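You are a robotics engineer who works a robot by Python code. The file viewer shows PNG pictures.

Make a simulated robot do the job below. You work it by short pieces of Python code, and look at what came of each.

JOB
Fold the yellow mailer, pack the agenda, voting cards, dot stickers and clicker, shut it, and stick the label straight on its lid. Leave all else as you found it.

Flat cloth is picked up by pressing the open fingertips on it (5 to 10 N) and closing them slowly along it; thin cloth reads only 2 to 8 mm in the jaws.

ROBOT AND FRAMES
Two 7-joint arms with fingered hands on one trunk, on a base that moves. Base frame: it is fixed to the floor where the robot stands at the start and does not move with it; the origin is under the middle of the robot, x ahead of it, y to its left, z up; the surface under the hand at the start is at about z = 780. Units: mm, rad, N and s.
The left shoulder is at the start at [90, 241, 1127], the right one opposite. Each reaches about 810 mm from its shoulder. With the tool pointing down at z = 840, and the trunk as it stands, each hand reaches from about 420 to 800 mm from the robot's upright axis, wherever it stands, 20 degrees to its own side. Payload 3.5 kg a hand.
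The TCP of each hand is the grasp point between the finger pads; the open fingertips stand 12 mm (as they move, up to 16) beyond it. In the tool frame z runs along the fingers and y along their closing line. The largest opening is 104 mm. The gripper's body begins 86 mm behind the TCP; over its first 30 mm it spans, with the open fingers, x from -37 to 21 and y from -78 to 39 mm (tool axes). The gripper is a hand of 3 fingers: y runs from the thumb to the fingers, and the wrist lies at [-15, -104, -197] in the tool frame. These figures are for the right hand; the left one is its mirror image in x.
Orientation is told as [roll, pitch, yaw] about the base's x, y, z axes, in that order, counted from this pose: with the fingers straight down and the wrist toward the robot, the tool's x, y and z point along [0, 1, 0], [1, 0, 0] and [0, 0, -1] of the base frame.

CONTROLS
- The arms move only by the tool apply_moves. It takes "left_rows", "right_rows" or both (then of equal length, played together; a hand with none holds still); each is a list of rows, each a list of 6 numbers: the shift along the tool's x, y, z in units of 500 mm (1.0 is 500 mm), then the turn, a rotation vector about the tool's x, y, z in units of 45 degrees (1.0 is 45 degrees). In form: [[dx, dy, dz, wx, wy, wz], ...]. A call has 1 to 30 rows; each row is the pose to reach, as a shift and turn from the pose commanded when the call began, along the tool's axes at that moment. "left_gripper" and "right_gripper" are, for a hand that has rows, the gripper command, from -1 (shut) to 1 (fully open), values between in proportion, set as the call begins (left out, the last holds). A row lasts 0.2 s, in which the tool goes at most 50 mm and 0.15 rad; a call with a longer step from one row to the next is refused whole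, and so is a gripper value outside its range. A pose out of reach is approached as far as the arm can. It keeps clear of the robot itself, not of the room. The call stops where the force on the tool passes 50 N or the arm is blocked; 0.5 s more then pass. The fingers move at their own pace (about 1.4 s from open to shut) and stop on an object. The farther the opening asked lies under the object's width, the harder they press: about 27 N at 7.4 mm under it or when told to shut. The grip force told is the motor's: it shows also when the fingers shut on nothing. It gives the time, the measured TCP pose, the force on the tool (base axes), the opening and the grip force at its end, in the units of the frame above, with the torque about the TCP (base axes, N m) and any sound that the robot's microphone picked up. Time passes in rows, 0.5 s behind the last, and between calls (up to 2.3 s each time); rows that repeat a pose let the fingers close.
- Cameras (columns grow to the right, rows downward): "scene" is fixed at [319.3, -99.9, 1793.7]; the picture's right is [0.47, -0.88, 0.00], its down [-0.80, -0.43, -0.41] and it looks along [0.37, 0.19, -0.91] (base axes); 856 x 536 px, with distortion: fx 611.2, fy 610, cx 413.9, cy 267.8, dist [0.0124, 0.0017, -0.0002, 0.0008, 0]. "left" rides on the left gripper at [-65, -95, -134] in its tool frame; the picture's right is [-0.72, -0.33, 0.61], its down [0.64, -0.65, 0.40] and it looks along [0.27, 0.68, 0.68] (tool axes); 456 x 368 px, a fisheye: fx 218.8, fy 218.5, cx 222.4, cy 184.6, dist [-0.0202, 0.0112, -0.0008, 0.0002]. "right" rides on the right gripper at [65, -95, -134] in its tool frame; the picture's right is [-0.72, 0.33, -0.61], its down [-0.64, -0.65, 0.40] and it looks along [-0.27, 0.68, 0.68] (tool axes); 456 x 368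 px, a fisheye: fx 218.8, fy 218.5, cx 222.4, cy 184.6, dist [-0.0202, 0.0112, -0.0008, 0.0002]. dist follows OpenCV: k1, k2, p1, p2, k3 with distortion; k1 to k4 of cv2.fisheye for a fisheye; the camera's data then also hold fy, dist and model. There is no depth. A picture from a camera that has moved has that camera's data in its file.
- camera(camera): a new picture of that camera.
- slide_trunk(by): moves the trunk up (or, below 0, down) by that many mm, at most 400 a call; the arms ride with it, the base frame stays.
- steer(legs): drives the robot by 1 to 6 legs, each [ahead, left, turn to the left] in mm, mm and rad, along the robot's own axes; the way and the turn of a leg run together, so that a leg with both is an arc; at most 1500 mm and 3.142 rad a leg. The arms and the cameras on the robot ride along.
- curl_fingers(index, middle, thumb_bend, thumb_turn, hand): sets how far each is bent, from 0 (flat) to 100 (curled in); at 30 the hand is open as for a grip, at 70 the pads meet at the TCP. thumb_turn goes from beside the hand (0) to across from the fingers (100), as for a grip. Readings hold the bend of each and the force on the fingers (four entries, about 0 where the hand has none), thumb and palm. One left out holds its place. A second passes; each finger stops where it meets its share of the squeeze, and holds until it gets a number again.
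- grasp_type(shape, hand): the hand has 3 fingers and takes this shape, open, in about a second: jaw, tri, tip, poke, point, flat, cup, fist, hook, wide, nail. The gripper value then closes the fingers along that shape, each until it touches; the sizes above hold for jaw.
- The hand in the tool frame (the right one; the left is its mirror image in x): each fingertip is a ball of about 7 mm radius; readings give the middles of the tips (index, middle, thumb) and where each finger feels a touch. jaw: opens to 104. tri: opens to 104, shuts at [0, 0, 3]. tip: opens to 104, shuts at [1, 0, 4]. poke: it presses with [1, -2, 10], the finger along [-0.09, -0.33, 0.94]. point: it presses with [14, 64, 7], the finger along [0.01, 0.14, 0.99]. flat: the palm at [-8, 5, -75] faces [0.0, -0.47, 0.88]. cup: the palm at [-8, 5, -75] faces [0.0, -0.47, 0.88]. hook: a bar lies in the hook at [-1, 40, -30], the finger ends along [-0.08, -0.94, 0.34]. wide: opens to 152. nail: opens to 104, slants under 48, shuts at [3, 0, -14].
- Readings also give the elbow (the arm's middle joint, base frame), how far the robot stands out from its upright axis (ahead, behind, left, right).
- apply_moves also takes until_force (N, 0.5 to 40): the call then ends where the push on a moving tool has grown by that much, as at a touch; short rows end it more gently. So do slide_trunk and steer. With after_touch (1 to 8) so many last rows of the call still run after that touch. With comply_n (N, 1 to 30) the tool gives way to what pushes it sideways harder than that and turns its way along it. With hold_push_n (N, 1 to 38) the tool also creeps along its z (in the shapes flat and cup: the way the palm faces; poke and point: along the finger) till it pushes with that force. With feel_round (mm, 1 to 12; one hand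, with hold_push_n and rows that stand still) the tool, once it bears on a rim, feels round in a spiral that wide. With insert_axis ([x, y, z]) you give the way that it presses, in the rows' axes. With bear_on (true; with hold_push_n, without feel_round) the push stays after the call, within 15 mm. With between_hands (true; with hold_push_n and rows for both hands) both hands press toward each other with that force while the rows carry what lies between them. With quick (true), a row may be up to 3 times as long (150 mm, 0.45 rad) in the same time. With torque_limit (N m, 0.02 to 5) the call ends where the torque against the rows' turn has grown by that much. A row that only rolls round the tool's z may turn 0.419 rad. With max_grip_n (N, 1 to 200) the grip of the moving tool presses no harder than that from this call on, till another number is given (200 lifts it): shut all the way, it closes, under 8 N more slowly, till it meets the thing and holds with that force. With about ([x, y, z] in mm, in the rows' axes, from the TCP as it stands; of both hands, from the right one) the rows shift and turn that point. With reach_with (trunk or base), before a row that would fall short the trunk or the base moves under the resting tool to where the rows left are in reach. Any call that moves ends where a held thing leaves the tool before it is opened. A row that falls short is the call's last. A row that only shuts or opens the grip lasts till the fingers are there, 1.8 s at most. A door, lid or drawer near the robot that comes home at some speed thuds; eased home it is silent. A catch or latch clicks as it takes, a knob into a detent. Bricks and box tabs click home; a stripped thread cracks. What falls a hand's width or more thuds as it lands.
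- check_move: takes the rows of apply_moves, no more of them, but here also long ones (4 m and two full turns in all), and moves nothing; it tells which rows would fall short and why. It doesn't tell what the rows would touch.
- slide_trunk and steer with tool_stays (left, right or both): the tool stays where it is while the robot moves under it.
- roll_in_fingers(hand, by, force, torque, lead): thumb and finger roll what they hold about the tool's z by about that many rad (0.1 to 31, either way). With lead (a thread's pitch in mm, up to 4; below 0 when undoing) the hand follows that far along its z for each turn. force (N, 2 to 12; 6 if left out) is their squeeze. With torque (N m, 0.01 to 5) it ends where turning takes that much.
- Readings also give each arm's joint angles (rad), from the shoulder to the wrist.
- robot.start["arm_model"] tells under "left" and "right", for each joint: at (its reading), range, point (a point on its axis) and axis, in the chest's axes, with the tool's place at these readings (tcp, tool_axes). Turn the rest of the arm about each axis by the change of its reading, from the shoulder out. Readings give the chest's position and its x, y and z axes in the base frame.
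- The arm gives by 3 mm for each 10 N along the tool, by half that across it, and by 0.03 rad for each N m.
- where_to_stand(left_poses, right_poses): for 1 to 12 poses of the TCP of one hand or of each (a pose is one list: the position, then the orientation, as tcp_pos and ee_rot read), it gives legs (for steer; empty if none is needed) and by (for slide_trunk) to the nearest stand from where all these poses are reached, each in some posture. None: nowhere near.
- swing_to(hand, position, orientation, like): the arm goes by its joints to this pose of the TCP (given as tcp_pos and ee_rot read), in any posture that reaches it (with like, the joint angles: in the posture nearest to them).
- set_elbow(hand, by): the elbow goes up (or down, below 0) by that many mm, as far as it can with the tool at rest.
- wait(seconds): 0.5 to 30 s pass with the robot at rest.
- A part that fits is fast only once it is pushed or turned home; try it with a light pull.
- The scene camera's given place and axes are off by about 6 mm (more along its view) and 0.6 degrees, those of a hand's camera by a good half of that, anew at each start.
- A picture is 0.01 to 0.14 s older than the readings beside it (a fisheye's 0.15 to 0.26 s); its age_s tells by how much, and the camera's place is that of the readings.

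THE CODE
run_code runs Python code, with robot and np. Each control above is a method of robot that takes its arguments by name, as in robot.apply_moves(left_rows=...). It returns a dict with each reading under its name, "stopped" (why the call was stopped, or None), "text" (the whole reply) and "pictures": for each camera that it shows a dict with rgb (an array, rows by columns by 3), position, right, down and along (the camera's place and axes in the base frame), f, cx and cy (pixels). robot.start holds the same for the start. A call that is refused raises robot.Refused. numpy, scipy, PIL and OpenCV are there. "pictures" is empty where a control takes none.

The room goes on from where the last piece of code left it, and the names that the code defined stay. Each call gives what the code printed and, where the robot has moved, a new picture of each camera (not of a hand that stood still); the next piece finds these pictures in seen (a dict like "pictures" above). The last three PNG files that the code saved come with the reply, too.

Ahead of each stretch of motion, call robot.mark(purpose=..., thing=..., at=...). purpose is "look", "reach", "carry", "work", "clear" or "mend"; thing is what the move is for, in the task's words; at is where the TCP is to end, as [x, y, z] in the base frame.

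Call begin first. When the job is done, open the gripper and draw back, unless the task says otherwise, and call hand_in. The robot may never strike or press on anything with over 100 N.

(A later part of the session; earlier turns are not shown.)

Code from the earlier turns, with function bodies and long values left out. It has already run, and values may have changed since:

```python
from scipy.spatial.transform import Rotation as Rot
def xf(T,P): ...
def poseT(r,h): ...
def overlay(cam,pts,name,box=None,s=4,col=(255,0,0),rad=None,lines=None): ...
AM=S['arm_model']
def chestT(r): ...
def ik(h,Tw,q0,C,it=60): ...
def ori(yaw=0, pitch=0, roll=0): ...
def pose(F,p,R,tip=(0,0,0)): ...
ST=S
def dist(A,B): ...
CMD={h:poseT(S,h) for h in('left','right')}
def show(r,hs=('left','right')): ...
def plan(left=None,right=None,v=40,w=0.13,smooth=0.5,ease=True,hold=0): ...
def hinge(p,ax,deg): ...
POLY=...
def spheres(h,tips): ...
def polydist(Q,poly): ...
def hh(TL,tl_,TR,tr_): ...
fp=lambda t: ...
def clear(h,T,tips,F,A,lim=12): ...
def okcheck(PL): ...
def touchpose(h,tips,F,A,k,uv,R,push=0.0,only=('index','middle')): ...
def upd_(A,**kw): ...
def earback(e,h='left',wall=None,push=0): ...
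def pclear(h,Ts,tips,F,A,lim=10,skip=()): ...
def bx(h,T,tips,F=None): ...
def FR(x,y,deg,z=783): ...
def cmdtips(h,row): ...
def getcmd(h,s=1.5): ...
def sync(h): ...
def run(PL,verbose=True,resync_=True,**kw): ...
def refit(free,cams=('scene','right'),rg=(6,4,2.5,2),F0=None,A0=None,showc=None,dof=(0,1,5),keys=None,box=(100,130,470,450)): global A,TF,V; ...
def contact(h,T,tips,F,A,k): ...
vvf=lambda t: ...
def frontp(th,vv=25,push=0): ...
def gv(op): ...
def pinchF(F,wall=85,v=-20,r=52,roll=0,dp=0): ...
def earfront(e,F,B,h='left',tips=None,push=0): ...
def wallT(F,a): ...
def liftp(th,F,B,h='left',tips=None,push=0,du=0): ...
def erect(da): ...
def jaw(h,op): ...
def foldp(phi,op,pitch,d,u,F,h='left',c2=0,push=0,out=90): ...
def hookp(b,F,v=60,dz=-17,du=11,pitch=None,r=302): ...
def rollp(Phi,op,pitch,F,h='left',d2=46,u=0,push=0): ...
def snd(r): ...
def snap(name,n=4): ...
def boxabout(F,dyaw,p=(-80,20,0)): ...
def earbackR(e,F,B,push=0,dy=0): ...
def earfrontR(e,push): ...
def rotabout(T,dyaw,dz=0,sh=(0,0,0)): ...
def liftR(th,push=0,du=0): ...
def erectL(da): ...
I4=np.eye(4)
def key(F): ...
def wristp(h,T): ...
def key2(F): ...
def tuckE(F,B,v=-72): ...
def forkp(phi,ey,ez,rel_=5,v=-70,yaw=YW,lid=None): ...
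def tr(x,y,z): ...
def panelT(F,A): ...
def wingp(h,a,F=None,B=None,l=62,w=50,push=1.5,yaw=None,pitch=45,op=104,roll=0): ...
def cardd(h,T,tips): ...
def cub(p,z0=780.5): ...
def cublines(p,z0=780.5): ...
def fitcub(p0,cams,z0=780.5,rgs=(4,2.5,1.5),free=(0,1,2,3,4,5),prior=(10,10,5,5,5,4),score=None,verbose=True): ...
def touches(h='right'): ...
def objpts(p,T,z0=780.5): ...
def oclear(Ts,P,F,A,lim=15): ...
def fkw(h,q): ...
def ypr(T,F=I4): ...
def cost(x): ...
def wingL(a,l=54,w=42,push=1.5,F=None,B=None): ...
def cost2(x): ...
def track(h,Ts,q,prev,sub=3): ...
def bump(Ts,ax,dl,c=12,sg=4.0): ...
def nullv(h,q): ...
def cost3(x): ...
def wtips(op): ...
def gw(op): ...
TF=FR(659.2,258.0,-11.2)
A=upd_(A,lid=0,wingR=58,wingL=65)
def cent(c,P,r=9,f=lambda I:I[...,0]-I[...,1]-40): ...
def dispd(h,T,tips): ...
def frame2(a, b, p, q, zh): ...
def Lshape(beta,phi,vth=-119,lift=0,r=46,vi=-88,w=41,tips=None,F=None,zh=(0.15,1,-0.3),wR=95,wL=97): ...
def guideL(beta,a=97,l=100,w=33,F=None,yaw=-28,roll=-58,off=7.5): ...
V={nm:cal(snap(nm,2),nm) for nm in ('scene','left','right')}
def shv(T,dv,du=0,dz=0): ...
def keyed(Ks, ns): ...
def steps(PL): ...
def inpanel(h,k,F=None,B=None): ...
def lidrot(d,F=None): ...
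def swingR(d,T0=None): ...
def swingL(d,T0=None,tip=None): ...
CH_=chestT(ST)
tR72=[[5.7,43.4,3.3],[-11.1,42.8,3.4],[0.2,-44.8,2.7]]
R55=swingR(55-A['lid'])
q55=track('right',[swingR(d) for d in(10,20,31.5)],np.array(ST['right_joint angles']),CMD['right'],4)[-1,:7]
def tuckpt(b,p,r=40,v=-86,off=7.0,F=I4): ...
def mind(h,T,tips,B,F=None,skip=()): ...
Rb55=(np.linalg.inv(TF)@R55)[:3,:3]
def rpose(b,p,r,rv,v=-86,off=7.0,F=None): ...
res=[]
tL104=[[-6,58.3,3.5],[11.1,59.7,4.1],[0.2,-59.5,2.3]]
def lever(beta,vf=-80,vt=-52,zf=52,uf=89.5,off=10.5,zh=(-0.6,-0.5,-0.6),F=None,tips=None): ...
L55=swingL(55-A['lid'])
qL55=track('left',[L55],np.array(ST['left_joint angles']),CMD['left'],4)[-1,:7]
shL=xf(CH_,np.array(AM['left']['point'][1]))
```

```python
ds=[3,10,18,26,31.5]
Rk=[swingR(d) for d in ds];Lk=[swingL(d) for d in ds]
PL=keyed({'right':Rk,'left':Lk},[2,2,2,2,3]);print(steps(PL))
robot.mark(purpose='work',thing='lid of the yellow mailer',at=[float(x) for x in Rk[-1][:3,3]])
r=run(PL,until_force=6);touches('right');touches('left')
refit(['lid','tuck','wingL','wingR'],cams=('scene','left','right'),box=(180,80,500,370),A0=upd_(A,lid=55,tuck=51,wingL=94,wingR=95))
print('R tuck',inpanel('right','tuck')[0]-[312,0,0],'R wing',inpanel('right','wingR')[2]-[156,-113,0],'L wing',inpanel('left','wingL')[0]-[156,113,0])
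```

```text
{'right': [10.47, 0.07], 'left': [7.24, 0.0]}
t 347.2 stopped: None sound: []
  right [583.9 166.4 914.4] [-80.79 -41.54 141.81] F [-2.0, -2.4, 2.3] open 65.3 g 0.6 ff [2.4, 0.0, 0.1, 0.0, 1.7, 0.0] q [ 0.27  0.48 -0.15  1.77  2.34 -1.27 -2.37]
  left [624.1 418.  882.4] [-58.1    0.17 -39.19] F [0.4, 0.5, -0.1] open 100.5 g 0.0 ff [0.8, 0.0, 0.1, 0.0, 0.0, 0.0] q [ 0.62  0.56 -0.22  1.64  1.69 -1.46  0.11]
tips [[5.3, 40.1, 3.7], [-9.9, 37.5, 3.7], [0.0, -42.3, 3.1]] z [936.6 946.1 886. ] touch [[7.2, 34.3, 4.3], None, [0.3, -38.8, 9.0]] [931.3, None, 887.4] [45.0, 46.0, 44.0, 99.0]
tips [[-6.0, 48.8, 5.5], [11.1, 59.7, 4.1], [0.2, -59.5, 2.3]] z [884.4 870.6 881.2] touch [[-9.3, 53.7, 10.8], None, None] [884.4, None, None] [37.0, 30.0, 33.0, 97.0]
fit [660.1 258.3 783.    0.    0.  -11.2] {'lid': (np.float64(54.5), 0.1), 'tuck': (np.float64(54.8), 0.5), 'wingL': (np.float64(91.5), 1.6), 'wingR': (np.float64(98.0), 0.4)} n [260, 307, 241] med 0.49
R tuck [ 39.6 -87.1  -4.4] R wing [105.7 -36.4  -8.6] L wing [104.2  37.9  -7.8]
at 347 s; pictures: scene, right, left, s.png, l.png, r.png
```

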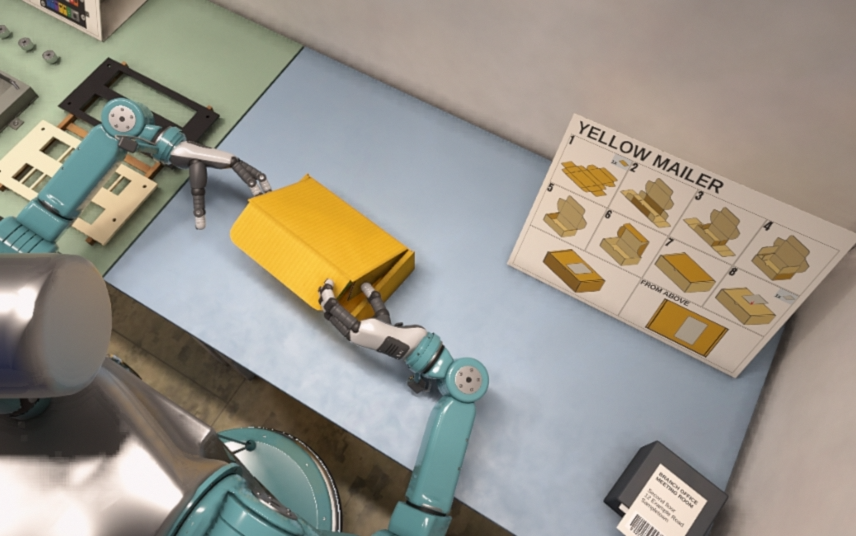

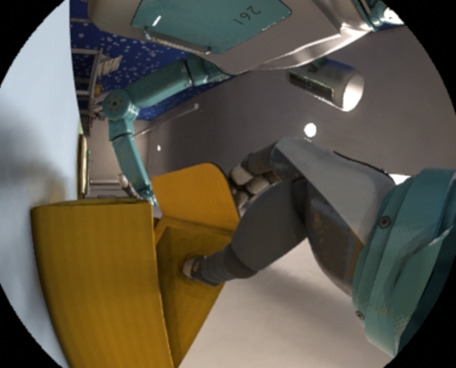

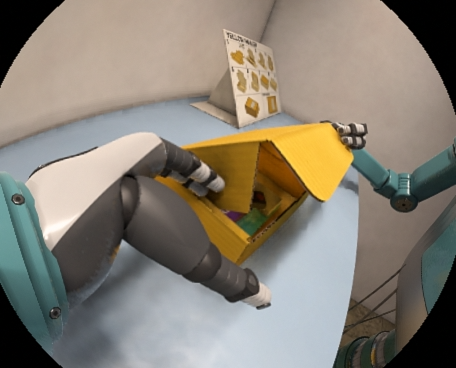

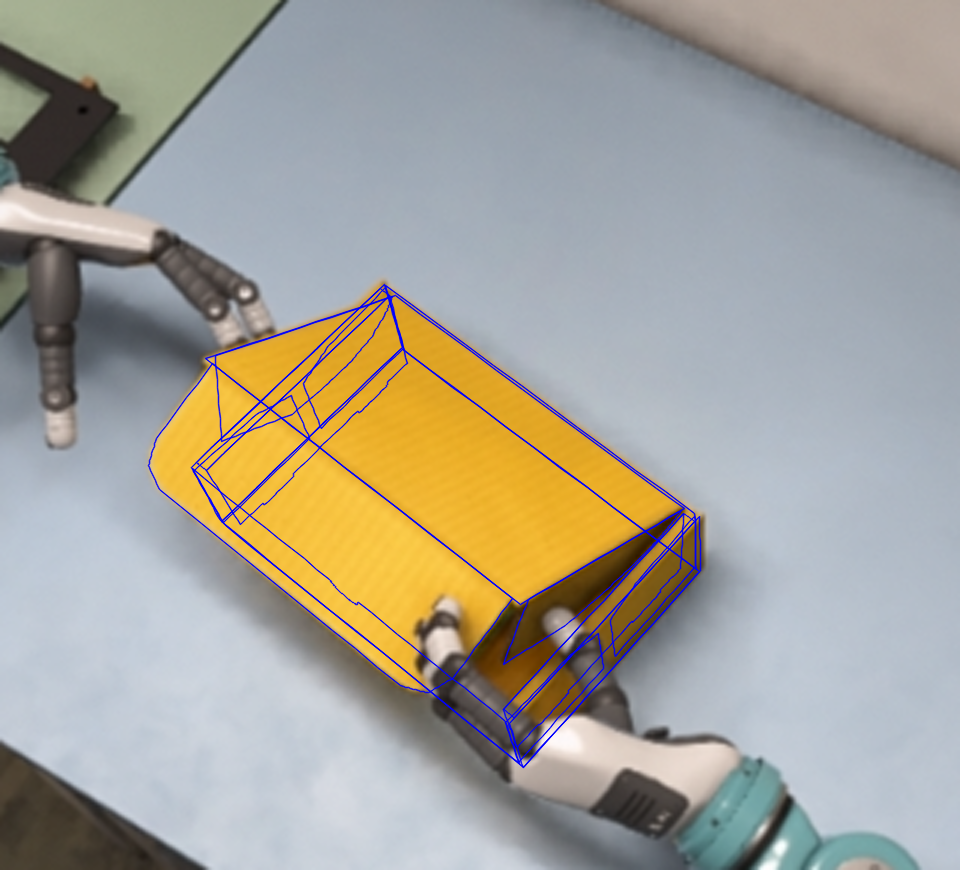

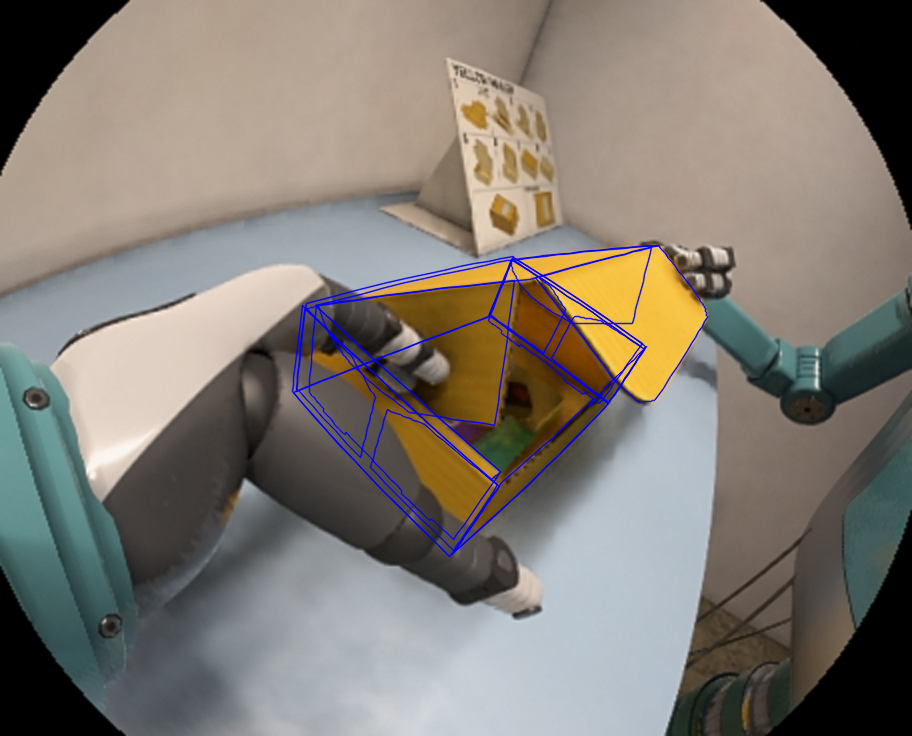

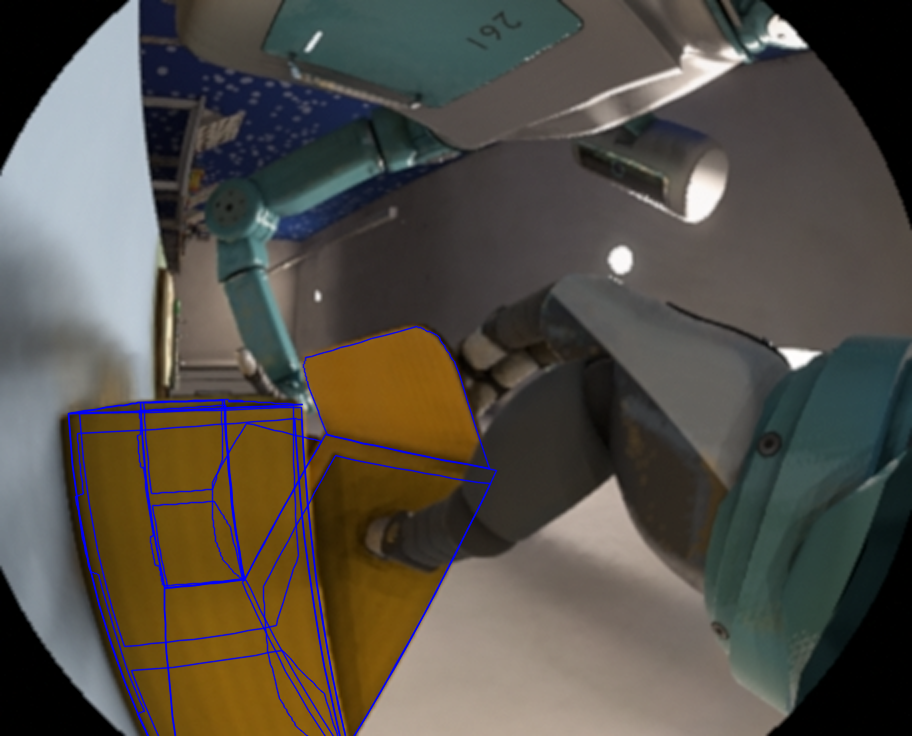

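```python
CH_=chestT(ST);tRn=[list(x) for x in ST['right_fingertips']];tLn=[list(x) for x in ST['left_fingertips']]
tL=[[-6,55,4],[11.1,59.7,4.1],[0.2,-59.5,2.3]]
ZH=(-0.4,-0.8,-0.5)
def lev(b,off=10.5,uf=89.5,F=None): return lever(b,vf=-78,vt=-64,zh=ZH,off=off,uf=uf,F=F,tips=tL)[0]
Lv=lev(54.5,off=11,uf=90.5);print(bx('left',Lv,tL),bx('left',Lv,tLn),ypr(Lv,TF),xf(np.linalg.inv(TF)@Lv,[0,0,0]).round())
y_,p_,r_=ypr(Lv,TF)
W=[shv(CMD['left'],14,4,8),pose(TF,[-10,170,130],ori(-24,-15,-60)),pose(TF,[55,110,130],ori(-18,-35,-62)),shv(Lv,70,16,22),shv(Lv,12,7,10),Lv]
B=upd_(A,wingL=90)
PL=plan(left=W,v=36,w=0.12,smooth=0.6);print(steps(PL),len(PL['left']),okcheck(PL))
print(pclear('left',PL['left'][1:-1],tLn,TF,B,20),pclear('left',PL['left'][1:-1],tL,TF,B,20))
print(track('left',PL['left'],np.array(ST['left_joint angles']),CMD['left'],2).round(2)[::2])
print(min((hh(T,tL,CMD['right'],tRn) for T in PL['left']),key=lambda x:x[2]))
```

```text
[[95.0, -88.0, 66.0], [91.0, -78.0, 52.0], [8.0, -64.0, 137.0]] [[89.0, -88.0, 70.0], [91.0, -78.0, 52.0], [8.0, -64.0, 137.0]] [-12.0, -40.0, -60.0] [ 53. -72. 100.]
left 13 every row is in reach
{'left': [33.23, 0.11]} 13 True
{'lid-index': (6.0, 1.0), 'wingL-index': (14.0, 0.2), 'topL-middle': (8.0, 0.35), 'lid-middle': (6.0, 0.3), 'bearL-middle': (12.0, 0.35), 'outL-middle': (11.0, 0.3), 'inL-middle': (9.0, 0.35), 'wingL-middle': (6.0, 0.3), 'back-middle': (5.0, 0.4), 'wingL-thumb': (20.0, 0.45), 'back-index': (5.0, 1.0)} {'lid-index': (15.0, 0.2), 'wingL-index': (15.0, 0.05), 'topL-middle': (8.0, 0.35), 'lid-middle': (6.0, 0.3), 'bearL-middle': (12.0, 0.35), 'outL-middle': (11.0, 0.3), 'inL-middle': (9.0, 0.35), 'wingL-middle': (6.0, 0.3), 'back-middle': (5.0, 0.4), 'wingL-thumb': (20.0, 0.45), 'lid-thumb': (9.0, 1.0)}
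[[ 0.67  0.56 -0.23  1.61  1.69 -1.48  0.13  0.08]
 [ 0.88  0.54 -0.32  1.42  1.64 -1.56  0.29  0.  ]
 [ 1.06  0.43 -0.44  1.21  1.55 -1.6   0.47  0.  ]
 [ 1.21  0.29 -0.54  0.99  1.47 -1.61  0.61  0.01]
 [ 1.23  0.18 -0.6   0.97  1.4  -1.54  0.76  0.  ]
 [ 1.23  0.06 -0.66  0.96  1.33 -1.46  0.88  0.  ]
 [ 1.18  0.   -0.7   1.    1.28 -1.4   0.93  0.08]]
('thumb', 'thumb', 54)
at 347 s; pictures: scene
```

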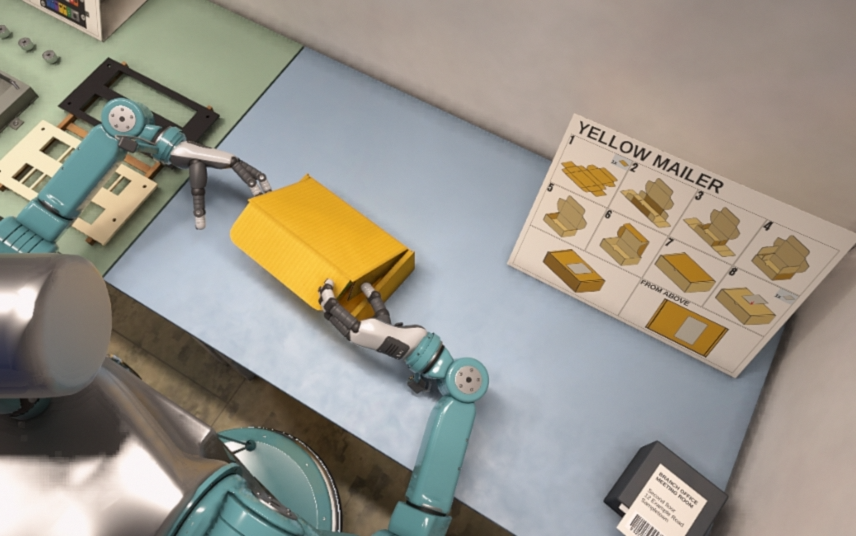

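```python
W=[shv(CMD['left'],14,4,10),pose(TF,[-10,168,142],ori(-24,-15,-60)),pose(TF,[58,112,142],ori(-18,-35,-62)),shv(Lv,70,16,24),shv(Lv,12,7,10),Lv]
PL=plan(left=W,v=34,w=0.12,smooth=0.6);print(pclear('left',PL['left'][1:-2],tLn,TF,upd_(A,wingL=90),12))
robot.mark(purpose='reach',thing='back wall and lid of the yellow mailer',at=[float(x) for x in Lv[:3,3]])
r=run(PL,left_gripper=1.0);touches('right');touches('left')
refit(['lid','tuck'],cams=('scene','left','right'),box=(180,120,500,390),A0=upd_(A,wingL=90))
print(bx('left',poseT(ST,'left'),ST['left_fingertips']),'L lid',inpanel('left','lid')[2]-[156,0,0],'R tuck',inpanel('right','tuck')[:2]-[312,0,0])
```

```text
{}
t 350.3 stopped: None sound: []
  left [697.9 177.7 882.7] [-59.64  40.16 -23.26] F [0.5, 0.7, 0.3] open 103.0 g 0.0 ff [0.1, 0.0, 0.0, 0.0, 0.0, 0.0] q [ 1.17 -0.   -0.68  1.    1.26 -1.41  0.93]
tips [[5.3, 40.1, 3.7], [-9.9, 37.5, 3.7], [0.0, -42.3, 3.1]] z [936.7 946.2 885.9] touch [[7.0, 34.4, 4.9], None, [0.1, -39.8, 9.6]] [931.5, None, 886.7] [45.0, 46.0, 44.0, 99.0]
tips [[-5.5, 56.7, 2.8], [11.1, 59.7, 4.1], [0.2, -59.5, 2.3]] z [848.7 835.3 920.1] touch [None, None, None] [None, None, None] [31.0, 30.0, 33.0, 97.0]
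fit [661.  259.1 783.    0.    0.  -10.8] {'lid': (np.float64(55.0), 0.1), 'tuck': (np.float64(53.7), 0.7)} n [261, 69, 254] med 0.74
[[95.0, -88.0, 66.0], [89.0, -79.0, 52.0], [6.0, -65.0, 137.0]] L lid [ 98.  -64.9 -10.9] R tuck [[ 39.3 -87.3  -5.2]
 [ 25.2 -90.6 -10.5]]
at 350 s; pictures: scene, left, s.png, l.png, r.png
```

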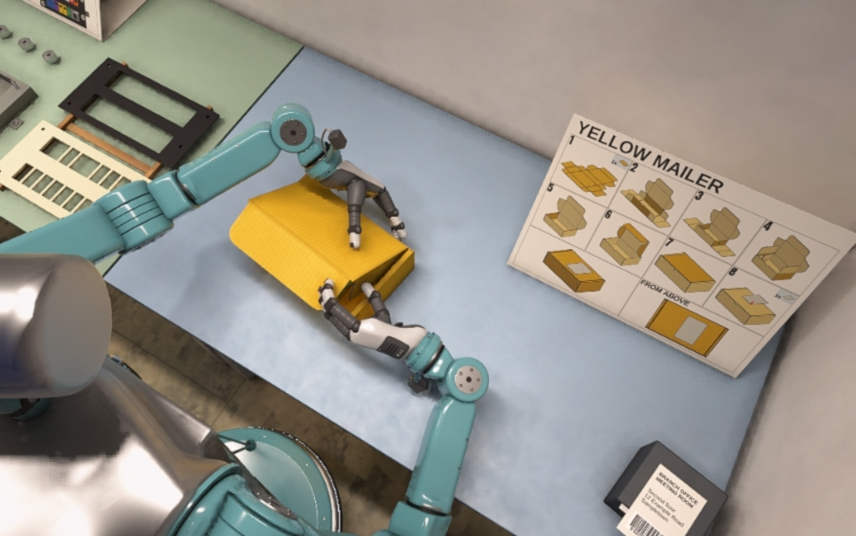

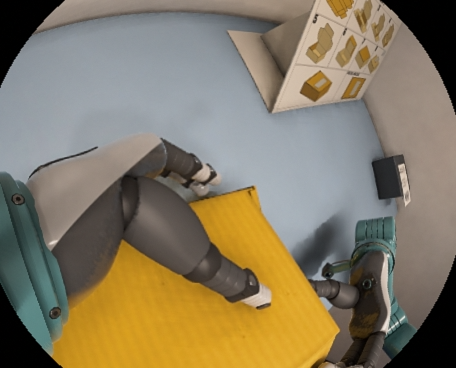

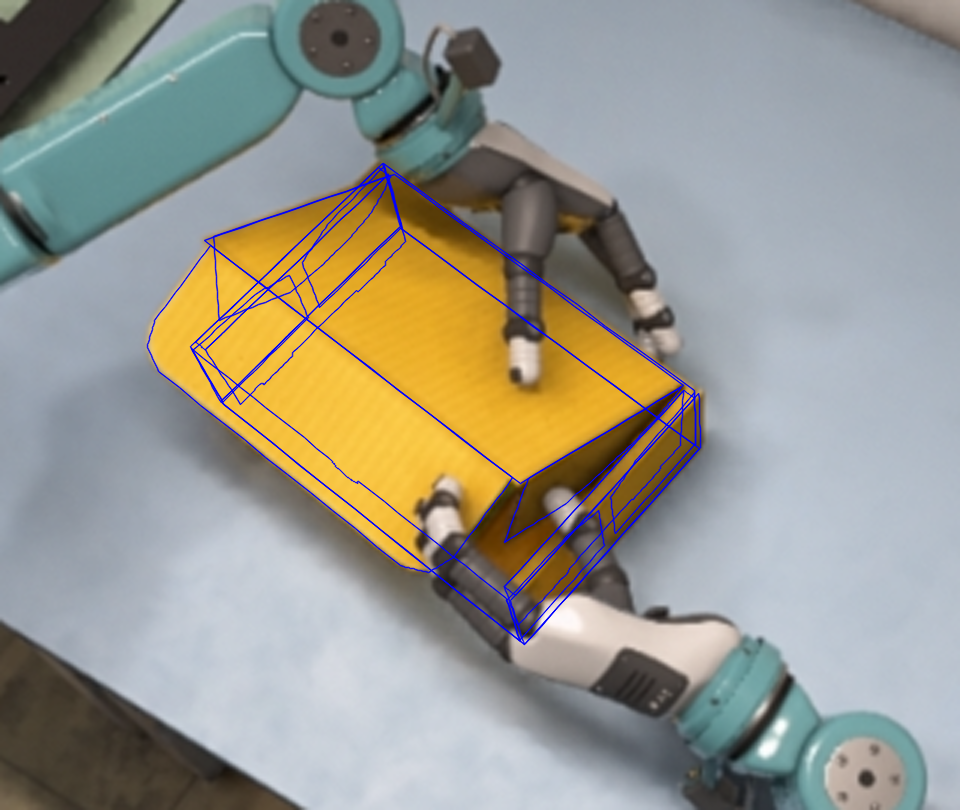

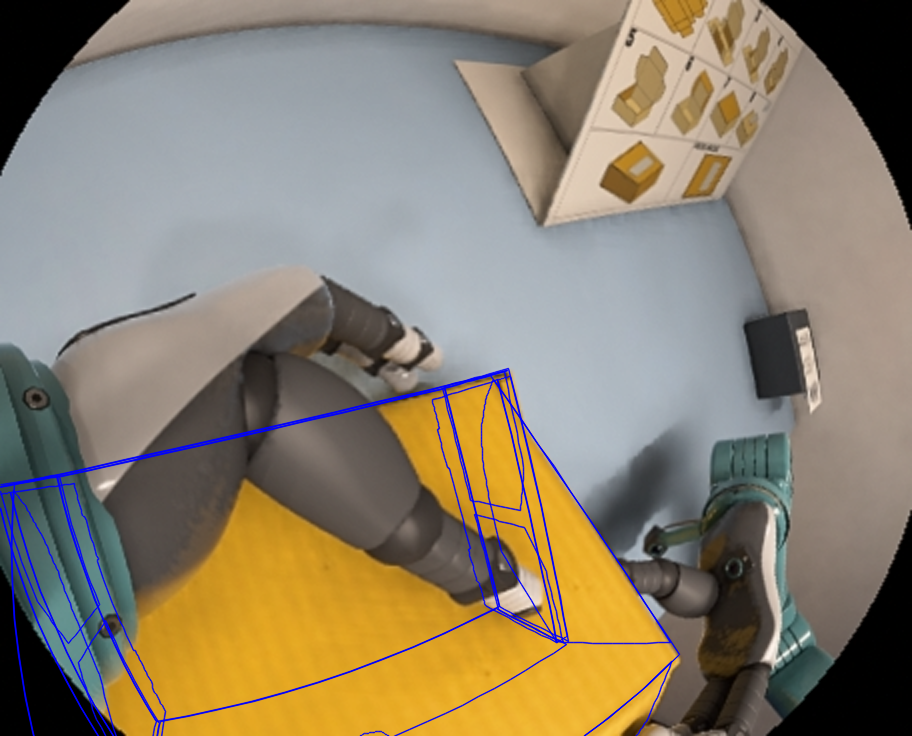

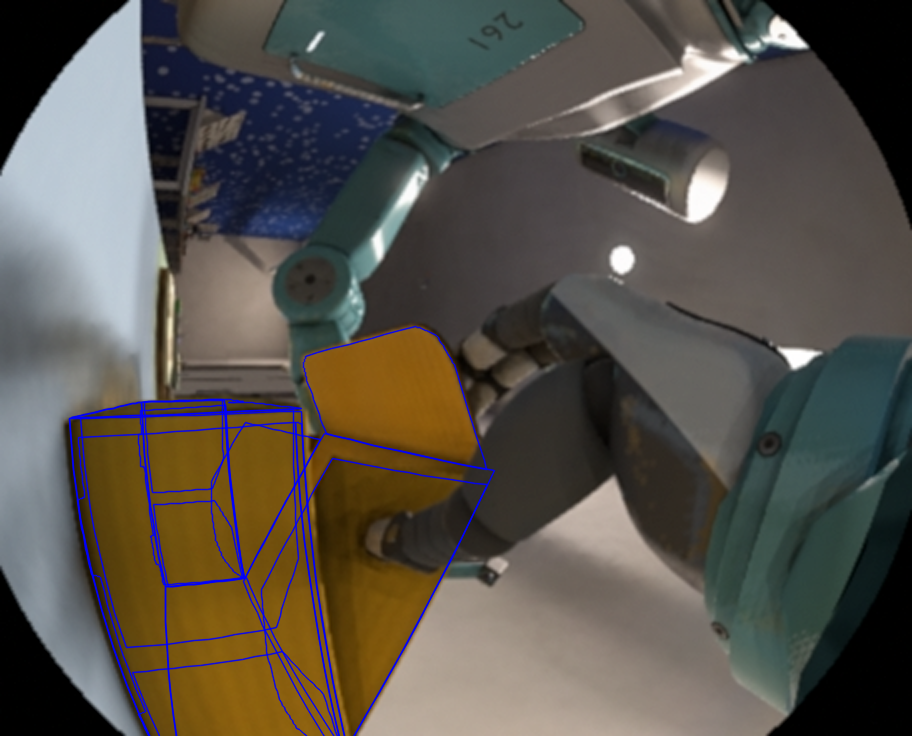

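```python
TF=FR(660.6,258.7,-11.1);A=upd_(A,lid=54.8,tuck=54,wingL=90,wingR=90)
tRn=[list(x) for x in ST['right_fingertips']];TRm=poseT(ST,'right');Rb0=(np.linalg.inv(TF)@CMD['right'])[:3,:3]
print(inpanel('right','tuck')[0]-[312,0,0],dist(TRm,CMD['right']))
def rp(b,p,r,rv,v=-87,off=5.5,F=None,tips=None): return pose(TF if F is None else F,tuckpt(b,p,r,v,off),Rot.from_rotvec(np.radians(rv)).as_matrix()@Rb0,(tRn if tips is None else tips)[0])
q0=np.array(ST['right_joint angles'])
for RV in ((-38,-60,-3),(-42,-68,-8),(-45,-72,-5)):
    K=[(55,62,40,(-13,-6,-2)),(55,74,40,(RV[0]*.55,RV[1]*.3,RV[2])),(55,86,40,(RV[0]*.75,RV[1]*.55,RV[2])),(55,98,40,(RV[0]*.9,RV[1]*.8,RV[2])),(55,109,40,RV),(64,109,39,RV),(70,106,38,RV)]
    Ts=[rp(*k) for k in K];qq=track('right',Ts,q0,CMD['right'],4);print(RV)
    for k,T,q in zip(K,Ts,qq):
        B=upd_(A,lid=k[0],tuck=k[1]);print('  ',k[:2],bx('right',T,tRn),mind('right',T,tRn,B,skip=[('tuck','index'),('tuck','middle')]),xf(np.linalg.inv(panelT(TF,B)['tuck'])@T,tRn[1]).round(),q.round(2),hh(lev(k[0]),tL,T,tRn))
```

```text
[ 39.2 -87.2  -4.6] (np.float64(2.0655827342770654), np.float64(0.005520779368734701))
(-38, -60, -3)
   (55, 62) [[-86.0, -87.0, 148.0], [-75.0, -88.0, 159.0], [-24.0, -128.0, 112.0]] (5.2, 'wingR-thumb') [338. -88. -11.] [ 0.3   0.62 -0.17  1.92  2.18 -1.17 -2.26  0.  ] ('thumb', 'thumb', 59)
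   (55, 74) [[-82.0, -87.0, 141.0], [-74.0, -87.0, 154.0], [-15.0, -132.0, 124.0]] (9.0, 'wingR-thumb') [337. -87. -11.] [ 0.35  0.68 -0.19  2.    2.04 -1.16 -2.3   0.  ] ('thumb', 'thumb', 56)
   (55, 86) [[-77.0, -87.0, 134.0], [-73.0, -84.0, 148.0], [-8.0, -131.0, 141.0]] (9.1, 'wingR-thumb') [338. -84. -11.] [ 0.41  0.73 -0.23  2.08  1.89 -1.16 -2.36  0.  ] ('thumb', 'thumb', 52)
   (55, 98) [[-71.0, -87.0, 128.0], [-70.0, -83.0, 143.0], [-5.0, -127.0, 158.0]] (15.7, 'lid-thumb') [339. -83. -12.] [ 0.45  0.76 -0.26  2.16  1.73 -1.16 -2.44  0.  ] ('thumb', 'thumb', 51)
   (55, 109) [[-64.0, -87.0, 125.0], [-67.0, -81.0, 139.0], [-4.0, -122.0, 170.0]] (19.1, 'wingR-index') [339. -81. -12.] [ 0.48  0.78 -0.29  2.22  1.61 -1.16 -2.52  0.11] ('thumb', 'thumb', 51)
   (64, 109) [[-70.0, -87.0, 102.0], [-73.0, -81.0, 117.0], [-11.0, -122.0, 147.0]] (19.1, 'wingR-index') [337. -81. -10.] [ 0.41  0.77 -0.29  2.22  1.58 -1.12 -2.57  0.05] ('thumb', 'thumb', 46)
   (70, 106) [[-75.0, -87.0, 88.0], [-77.0, -81.0, 102.0], [-15.0, -122.0, 133.0]] (5.4, 'front-index') [336. -81.  -9.] [ 0.36  0.77 -0.3   2.21  1.57 -1.1  -2.61  0.02] ('thumb', 'thumb', 44)
(-42, -68, -8)
   (55, 62) [[-86.0, -87.0, 148.0], [-75.0, -88.0, 159.0], [-24.0, -128.0, 112.0]] (5.2, 'wingR-thumb') [338. -88. -11.] [ 0.3   0.62 -0.17  1.92  2.18 -1.17 -2.26  0.  ] ('thumb', 'thumb', 59)
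   (55, 74) [[-82.0, -87.0, 141.0], [-75.0, -87.0, 154.0], [-18.0, -138.0, 129.0]] (14.8, 'wingR-thumb') [338. -87. -11.] [ 0.28  0.71 -0.16  2.1   1.97 -1.06 -2.28  0.  ] ('thumb', 'thumb', 62)
   (55, 86) [[-77.0, -87.0, 134.0], [-74.0, -84.0, 149.0], [-12.0, -136.0, 149.0]] (15.0, 'wingR-thumb') [338. -84. -12.] [ 0.35  0.77 -0.2   2.19  1.77 -1.06 -2.33  0.  ] ('thumb', 'thumb', 59)
   (55, 98) [[-71.0, -87.0, 128.0], [-72.0, -82.0, 143.0], [-12.0, -130.0, 167.0]] (20.5, 'lid-thumb') [340. -82. -13.] [ 0.39  0.8  -0.25  2.28  1.58 -1.06 -2.41  0.  ] ('thumb', 'thumb', 58)
   (55, 109) [[-64.0, -87.0, 125.0], [-68.0, -81.0, 138.0], [-15.0, -123.0, 180.0]] (19.7, 'wingR-index') [340. -81. -13.] [ 0.41  0.82 -0.3   2.35  1.42 -1.05 -2.49  0.  ] ('thumb', 'index', 59)
   (64, 109) [[-70.0, -87.0, 102.0], [-75.0, -81.0, 116.0], [-21.0, -123.0, 158.0]] (19.2, 'front-index') [338. -81. -11.] [ 0.34  0.82 -0.3   2.34  1.39 -1.01 -2.54  0.05] ('thumb', 'thumb', 53)
   (70, 106) [[-75.0, -87.0, 88.0], [-79.0, -81.0, 101.0], [-25.0, -123.0, 143.0]] (4.8, 'front-index') [337. -81. -11.] [ 0.29  0.81 -0.31  2.33  1.37 -0.98 -2.58  0.02] ('thumb', 'thumb', 50)
(-45, -72, -5)
   (55, 62) [[-86.0, -87.0, 148.0], [-75.0, -88.0, 159.0], [-24.0, -128.0, 112.0]] (5.2, 'wingR-thumb') [338. -88. -11.] [ 0.3   0.62 -0.17  1.92  2.18 -1.17 -2.26  0.  ] ('thumb', 'thumb', 59)
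   (55, 74) [[-82.0, -87.0, 141.0], [-75.0, -86.0, 154.0], [-16.0, -135.0, 131.0]] (12.1, 'wingR-thumb') [338. -86. -12.] [ 0.34  0.72 -0.19  2.07  1.97 -1.11 -2.26  0.  ] ('thumb', 'thumb', 58)
   (55, 86) [[-77.0, -87.0, 134.0], [-74.0, -83.0, 149.0], [-11.0, -132.0, 153.0]] (14.0, 'wingR-thumb') [339. -83. -13.] [ 0.42  0.78 -0.24  2.18  1.76 -1.11 -2.31  0.  ] ('thumb', 'thumb', 55)
   (55, 98) [[-71.0, -87.0, 128.0], [-73.0, -81.0, 142.0], [-12.0, -125.0, 172.0]] (21.7, 'lid-thumb') [340. -81. -14.] [ 0.47  0.81 -0.3   2.29  1.55 -1.11 -2.39  0.  ] ('thumb', 'thumb', 56)
   (55, 109) [[-64.0, -87.0, 125.0], [-69.0, -80.0, 137.0], [-17.0, -117.0, 185.0]] (19.4, 'wingR-index') [341. -80. -14.] [ 0.49  0.83 -0.35  2.37  1.36 -1.11 -2.46  0.  ] ('thumb', 'thumb', 59)
   (64, 109) [[-70.0, -87.0, 102.0], [-76.0, -80.0, 115.0], [-23.0, -117.0, 163.0]] (19.5, 'front-index') [339. -80. -12.] [ 0.41  0.83 -0.36  2.37  1.33 -1.07 -2.51  0.06] ('thumb', 'thumb', 51)
   (70, 106) [[-75.0, -87.0, 88.0], [-80.0, -80.0, 100.0], [-27.0, -117.0, 148.0]] (4.9, 'front-index') [338. -80. -12.] [ 0.37  0.83 -0.37  2.36  1.3  -1.04 -2.55  0.02] ('thumb', 'thumb', 48)
at 350 s; pictures: none, as the robot has not moved
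```

```python
RV=np.array((-40,-64,-5.))
c0=xf(np.linalg.inv(panelT(TF,A)['tuck'])@CMD['right'],tRn[0])-[312,0,0];print(c0)
o0=-c0[2];r0=c0[0]
def Fs(du): return TF@tr(du,0,0)
K=[(54.8,62,r0,(-13,-6,-2),o0-0.7,0.5),(54.8,74,r0,RV*[.55,.3,1],o0-1.8,2),(54.8,86,r0,RV*[.75,.55,1],o0-2.5,3.5),(54.8,98,r0,RV*[.9,.8,1],o0-2.5,4),(55,109,r0,RV,o0-2.5,4)]
Rk=[rp(b,p,r_,rv,v=c0[1],off=o,F=Fs(du)) for b,p,r_,rv,o,du in K]
PL=keyed({'right':Rk},[3,3,3,3,3]);print(steps(PL),okcheck(PL))
robot.mark(purpose='work',thing='tuck flap of the yellow mailer',at=[float(x) for x in Rk[-1][:3,3]])
r=run(PL);show(r,['left']);touches('right');touches('left')
refit(['lid','tuck'],cams=('scene','left','right'),box=(180,120,500,390),A0=upd_(A,tuck=106),F0=Fs(4))
print(bx('left',poseT(ST,'left'),ST['left_fingertips']),'L lid',inpanel('left','lid')[2]-[156,0,0],'R tuck',inpanel('right','tuck')[:2]-[312,0,0])
```

```text
[ 38.92 -87.36  -6.64]
right 15 every row is in reach
{'right': [2.98, 0.1]} True
t 353.7 stopped: None sound: []
  right [603.5 161.3 935.4] [-78.21  33.75 136.48] F [-7.1, 2.8, 2.5] open 72.4 g 0.1 ff [7.6, 0.0, 0.1, 0.0, 0.0, 0.0] q [ 0.47  0.79 -0.3   2.26  1.54 -1.12 -2.52]
t 353.7 stopped: None sound: []
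  left [701.  178.3 883.4] [-59.36  39.48 -22.86] F [7.3, -1.8, 0.0] open 103.0 g 0.0 ff [0.1, 7.2, 0.1, 0.1, 0.0, 0.0] q [ 1.17  0.   -0.68  1.    1.25 -1.4   0.93]
tips [[5.4, 41.2, 4.2], [-11.0, 43.0, 4.3], [-0.1, -44.2, 3.1]] z [907.4 919.7 959.5] touch [[8.9, 41.8, 10.2], None, None] [903.2, None, None] [43.0, 43.0, 42.0, 99.0]
tips [[-5.5, 56.7, 2.8], [10.8, 60.8, 3.4], [0.2, -59.5, 2.3]] z [849.9 836.2 920.2] touch [None, [12.8, 57.9, 6.2], None] [None, 835.6, None] [31.0, 29.0, 30.0, 97.0]
fit [668.  257.  783.    0.    0.   -8.4] {'lid': (np.float64(61.4), 0.1), 'tuck': (np.float64(99.8), 0.3)} n [357, 70, 394] med 0.76
[[87.0, -90.0, 67.0], [83.0, -81.0, 53.0], [-2.0, -63.0, 137.0]] L lid [102.8 -63.2 -18.2] R tuck [[ 26.3 -83.9  -8.3]
 [ 16.7 -75.1 -18.4]]
at 354 s; pictures: scene, right, left, s.png, l.png, r.png
```

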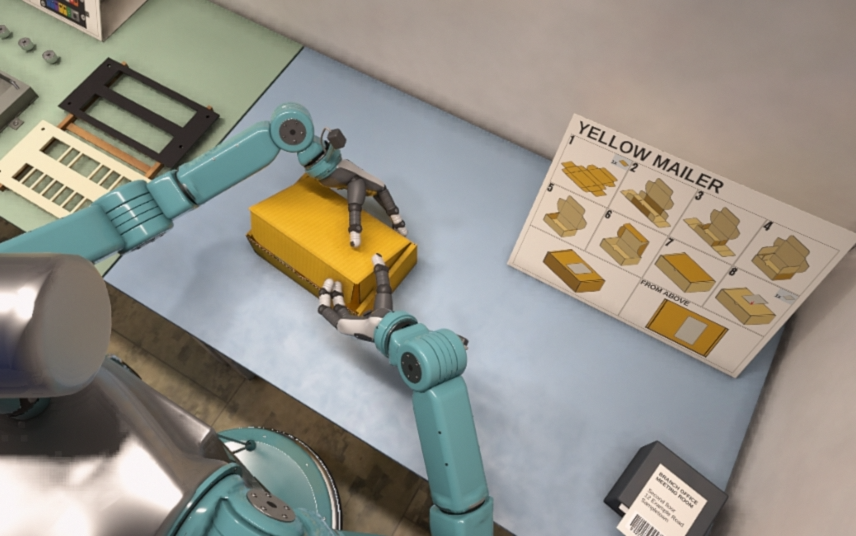

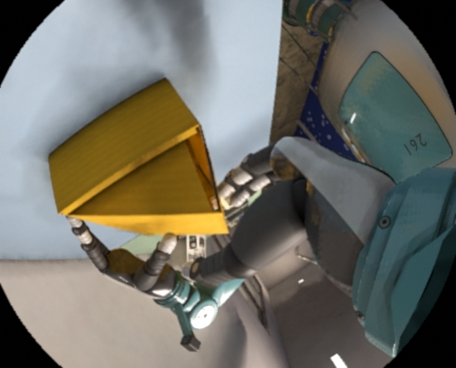

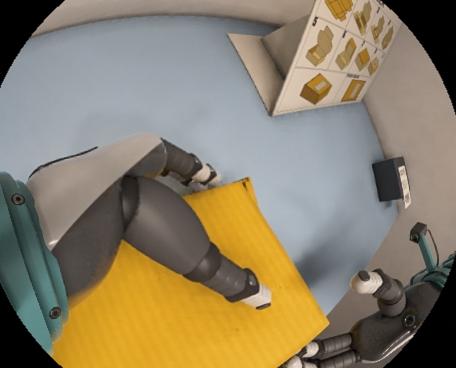

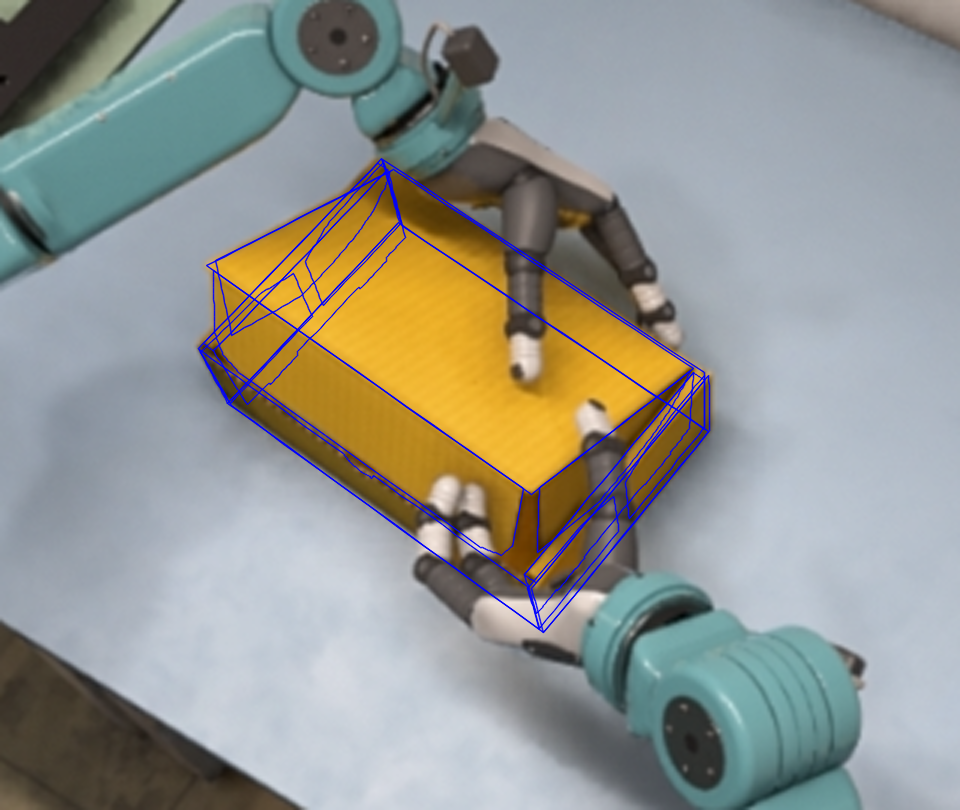

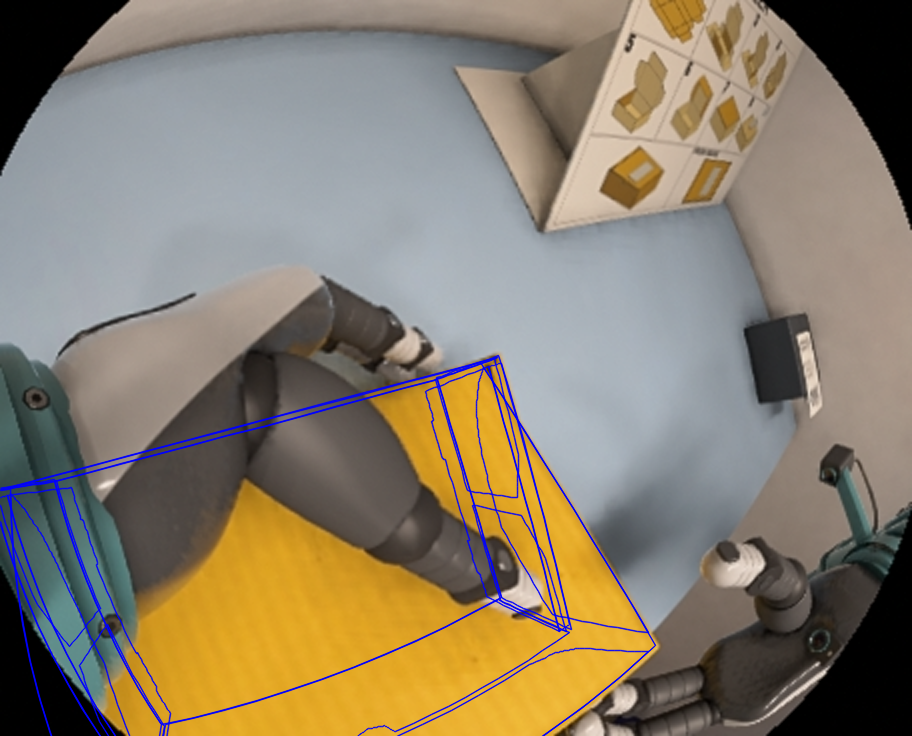

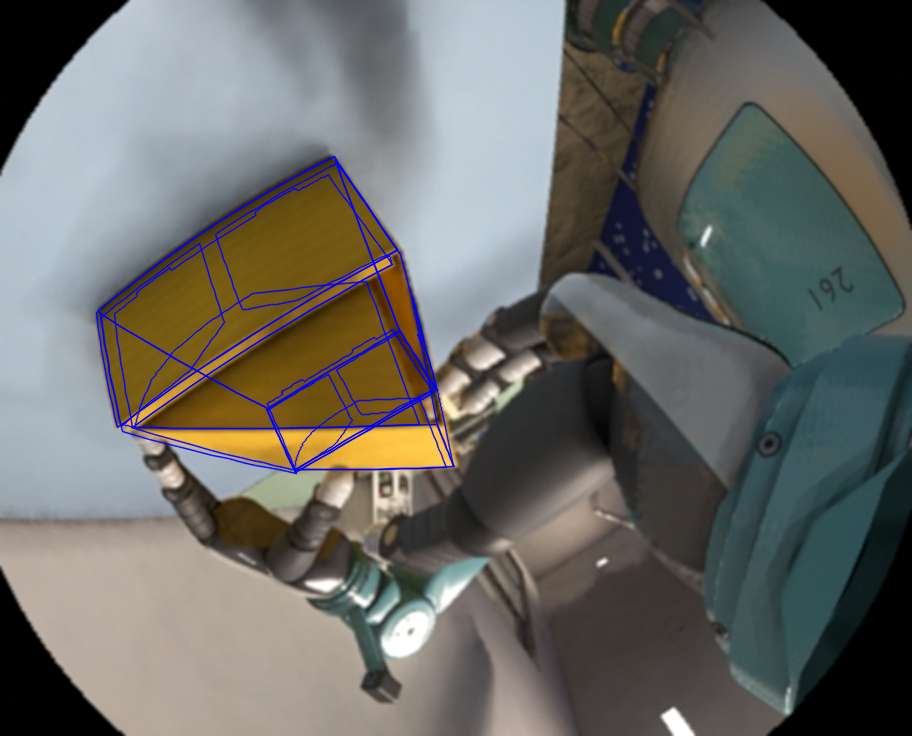

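```python
def rotL(deg,T0=None,F=None):
    # turn the left hand about its middle fingertip, about the box's v axis (closing direction)
    T0=CMD['left'] if T0 is None else T0;F=TF if F is None else F;p=xf(T0,tL[1]);return hinge(p,-F[:3,1],deg)@T0
Ln=rotL(3.2);print(xf(np.linalg.inv(panelT(TF,A)['lid'])@rotL(3.2,poseT(ST,'left')),tL[2]).round(1))
Rn=shv(CMD['right'],0.7,7,0)
PL=keyed({'right':[Rn],'left':[Ln]},[4])
robot.mark(purpose='work',thing='tuck flap of the yellow mailer',at=[float(x) for x in Rn[:3,3]])
r=run(PL);touches('right');touches('left')
refit(['lid','tuck'],cams=('scene','left','right'),box=(180,120,500,390),A0=upd_(A,tuck=107),F0=Fs(2),showc=('scene','right'))
def tip(): return xf(panelT(I4,A)['tuck'],[382,0,0]).round(1)
print('tuck tip',tip(),bx('left',poseT(ST,'left'),ST['left_fingertips']),'L lid',inpanel('left','lid')[2]-[156,0,0],'R tuck',inpanel('right','tuck')[:2]-[312,0,0])
overlay(V['right'],[],'r2.png',(130,60,250,250),6)
```

```text
[260.5 -63.2 -11.8]
t 355.2 stopped: None sound: []
  right [610.  160.7 934.2] [-78.04  33.69 136.59] F [-7.0, 1.1, 3.4] open 71.6 g 0.0 ff [7.5, 0.0, 0.0, 0.0, 0.0, 0.1] q [ 0.49  0.78 -0.3   2.24  1.54 -1.13 -2.53]
  left [699.5 178.5 880.2] [-58.56  36.5  -22.17] F [9.3, -1.0, 0.0] open 103.0 g 0.1 ff [0.0, 8.7, 0.0, 0.0, 0.0, 0.1] q [ 1.14  0.02 -0.69  1.07  1.23 -1.37  0.92]
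tips [[5.5, 43.5, 3.5], [-11.0, 43.0, 4.3], [-0.1, -44.2, 3.1]] z [905.  918.6 958.3] touch [[8.2, 41.3, 7.3], None, None] [903.4, None, None] [42.0, 43.0, 42.0, 99.0]
tips [[-5.5, 56.7, 2.8], [10.7, 60.4, 4.1], [0.2, -59.5, 2.3]] z [849.1 835.2 914.5] touch [None, [12.7, 56.0, 5.7], None] [None, 835.8, None] [31.0, 30.0, 30.0, 97.0]
fit [667.3 257.3 783.    0.    0.   -8.5] {'lid': (np.float64(61.4), 0.1), 'tuck': (np.float64(109.1), 0.2)} n [349, 71, 389] med 0.82
tuck tip [-68.5   0.   77.5] [[89.0, -89.0, 66.0], [85.0, -81.0, 52.0], [-4.0, -63.0, 131.0]] L lid [102.3 -63.5 -12. ] R tuck [[ 26.1 -83.4  -6.7]
 [ 13.4 -75.1 -13.4]]
at 355 s; pictures: scene, right, left, s.png, r.png, r2.png
```

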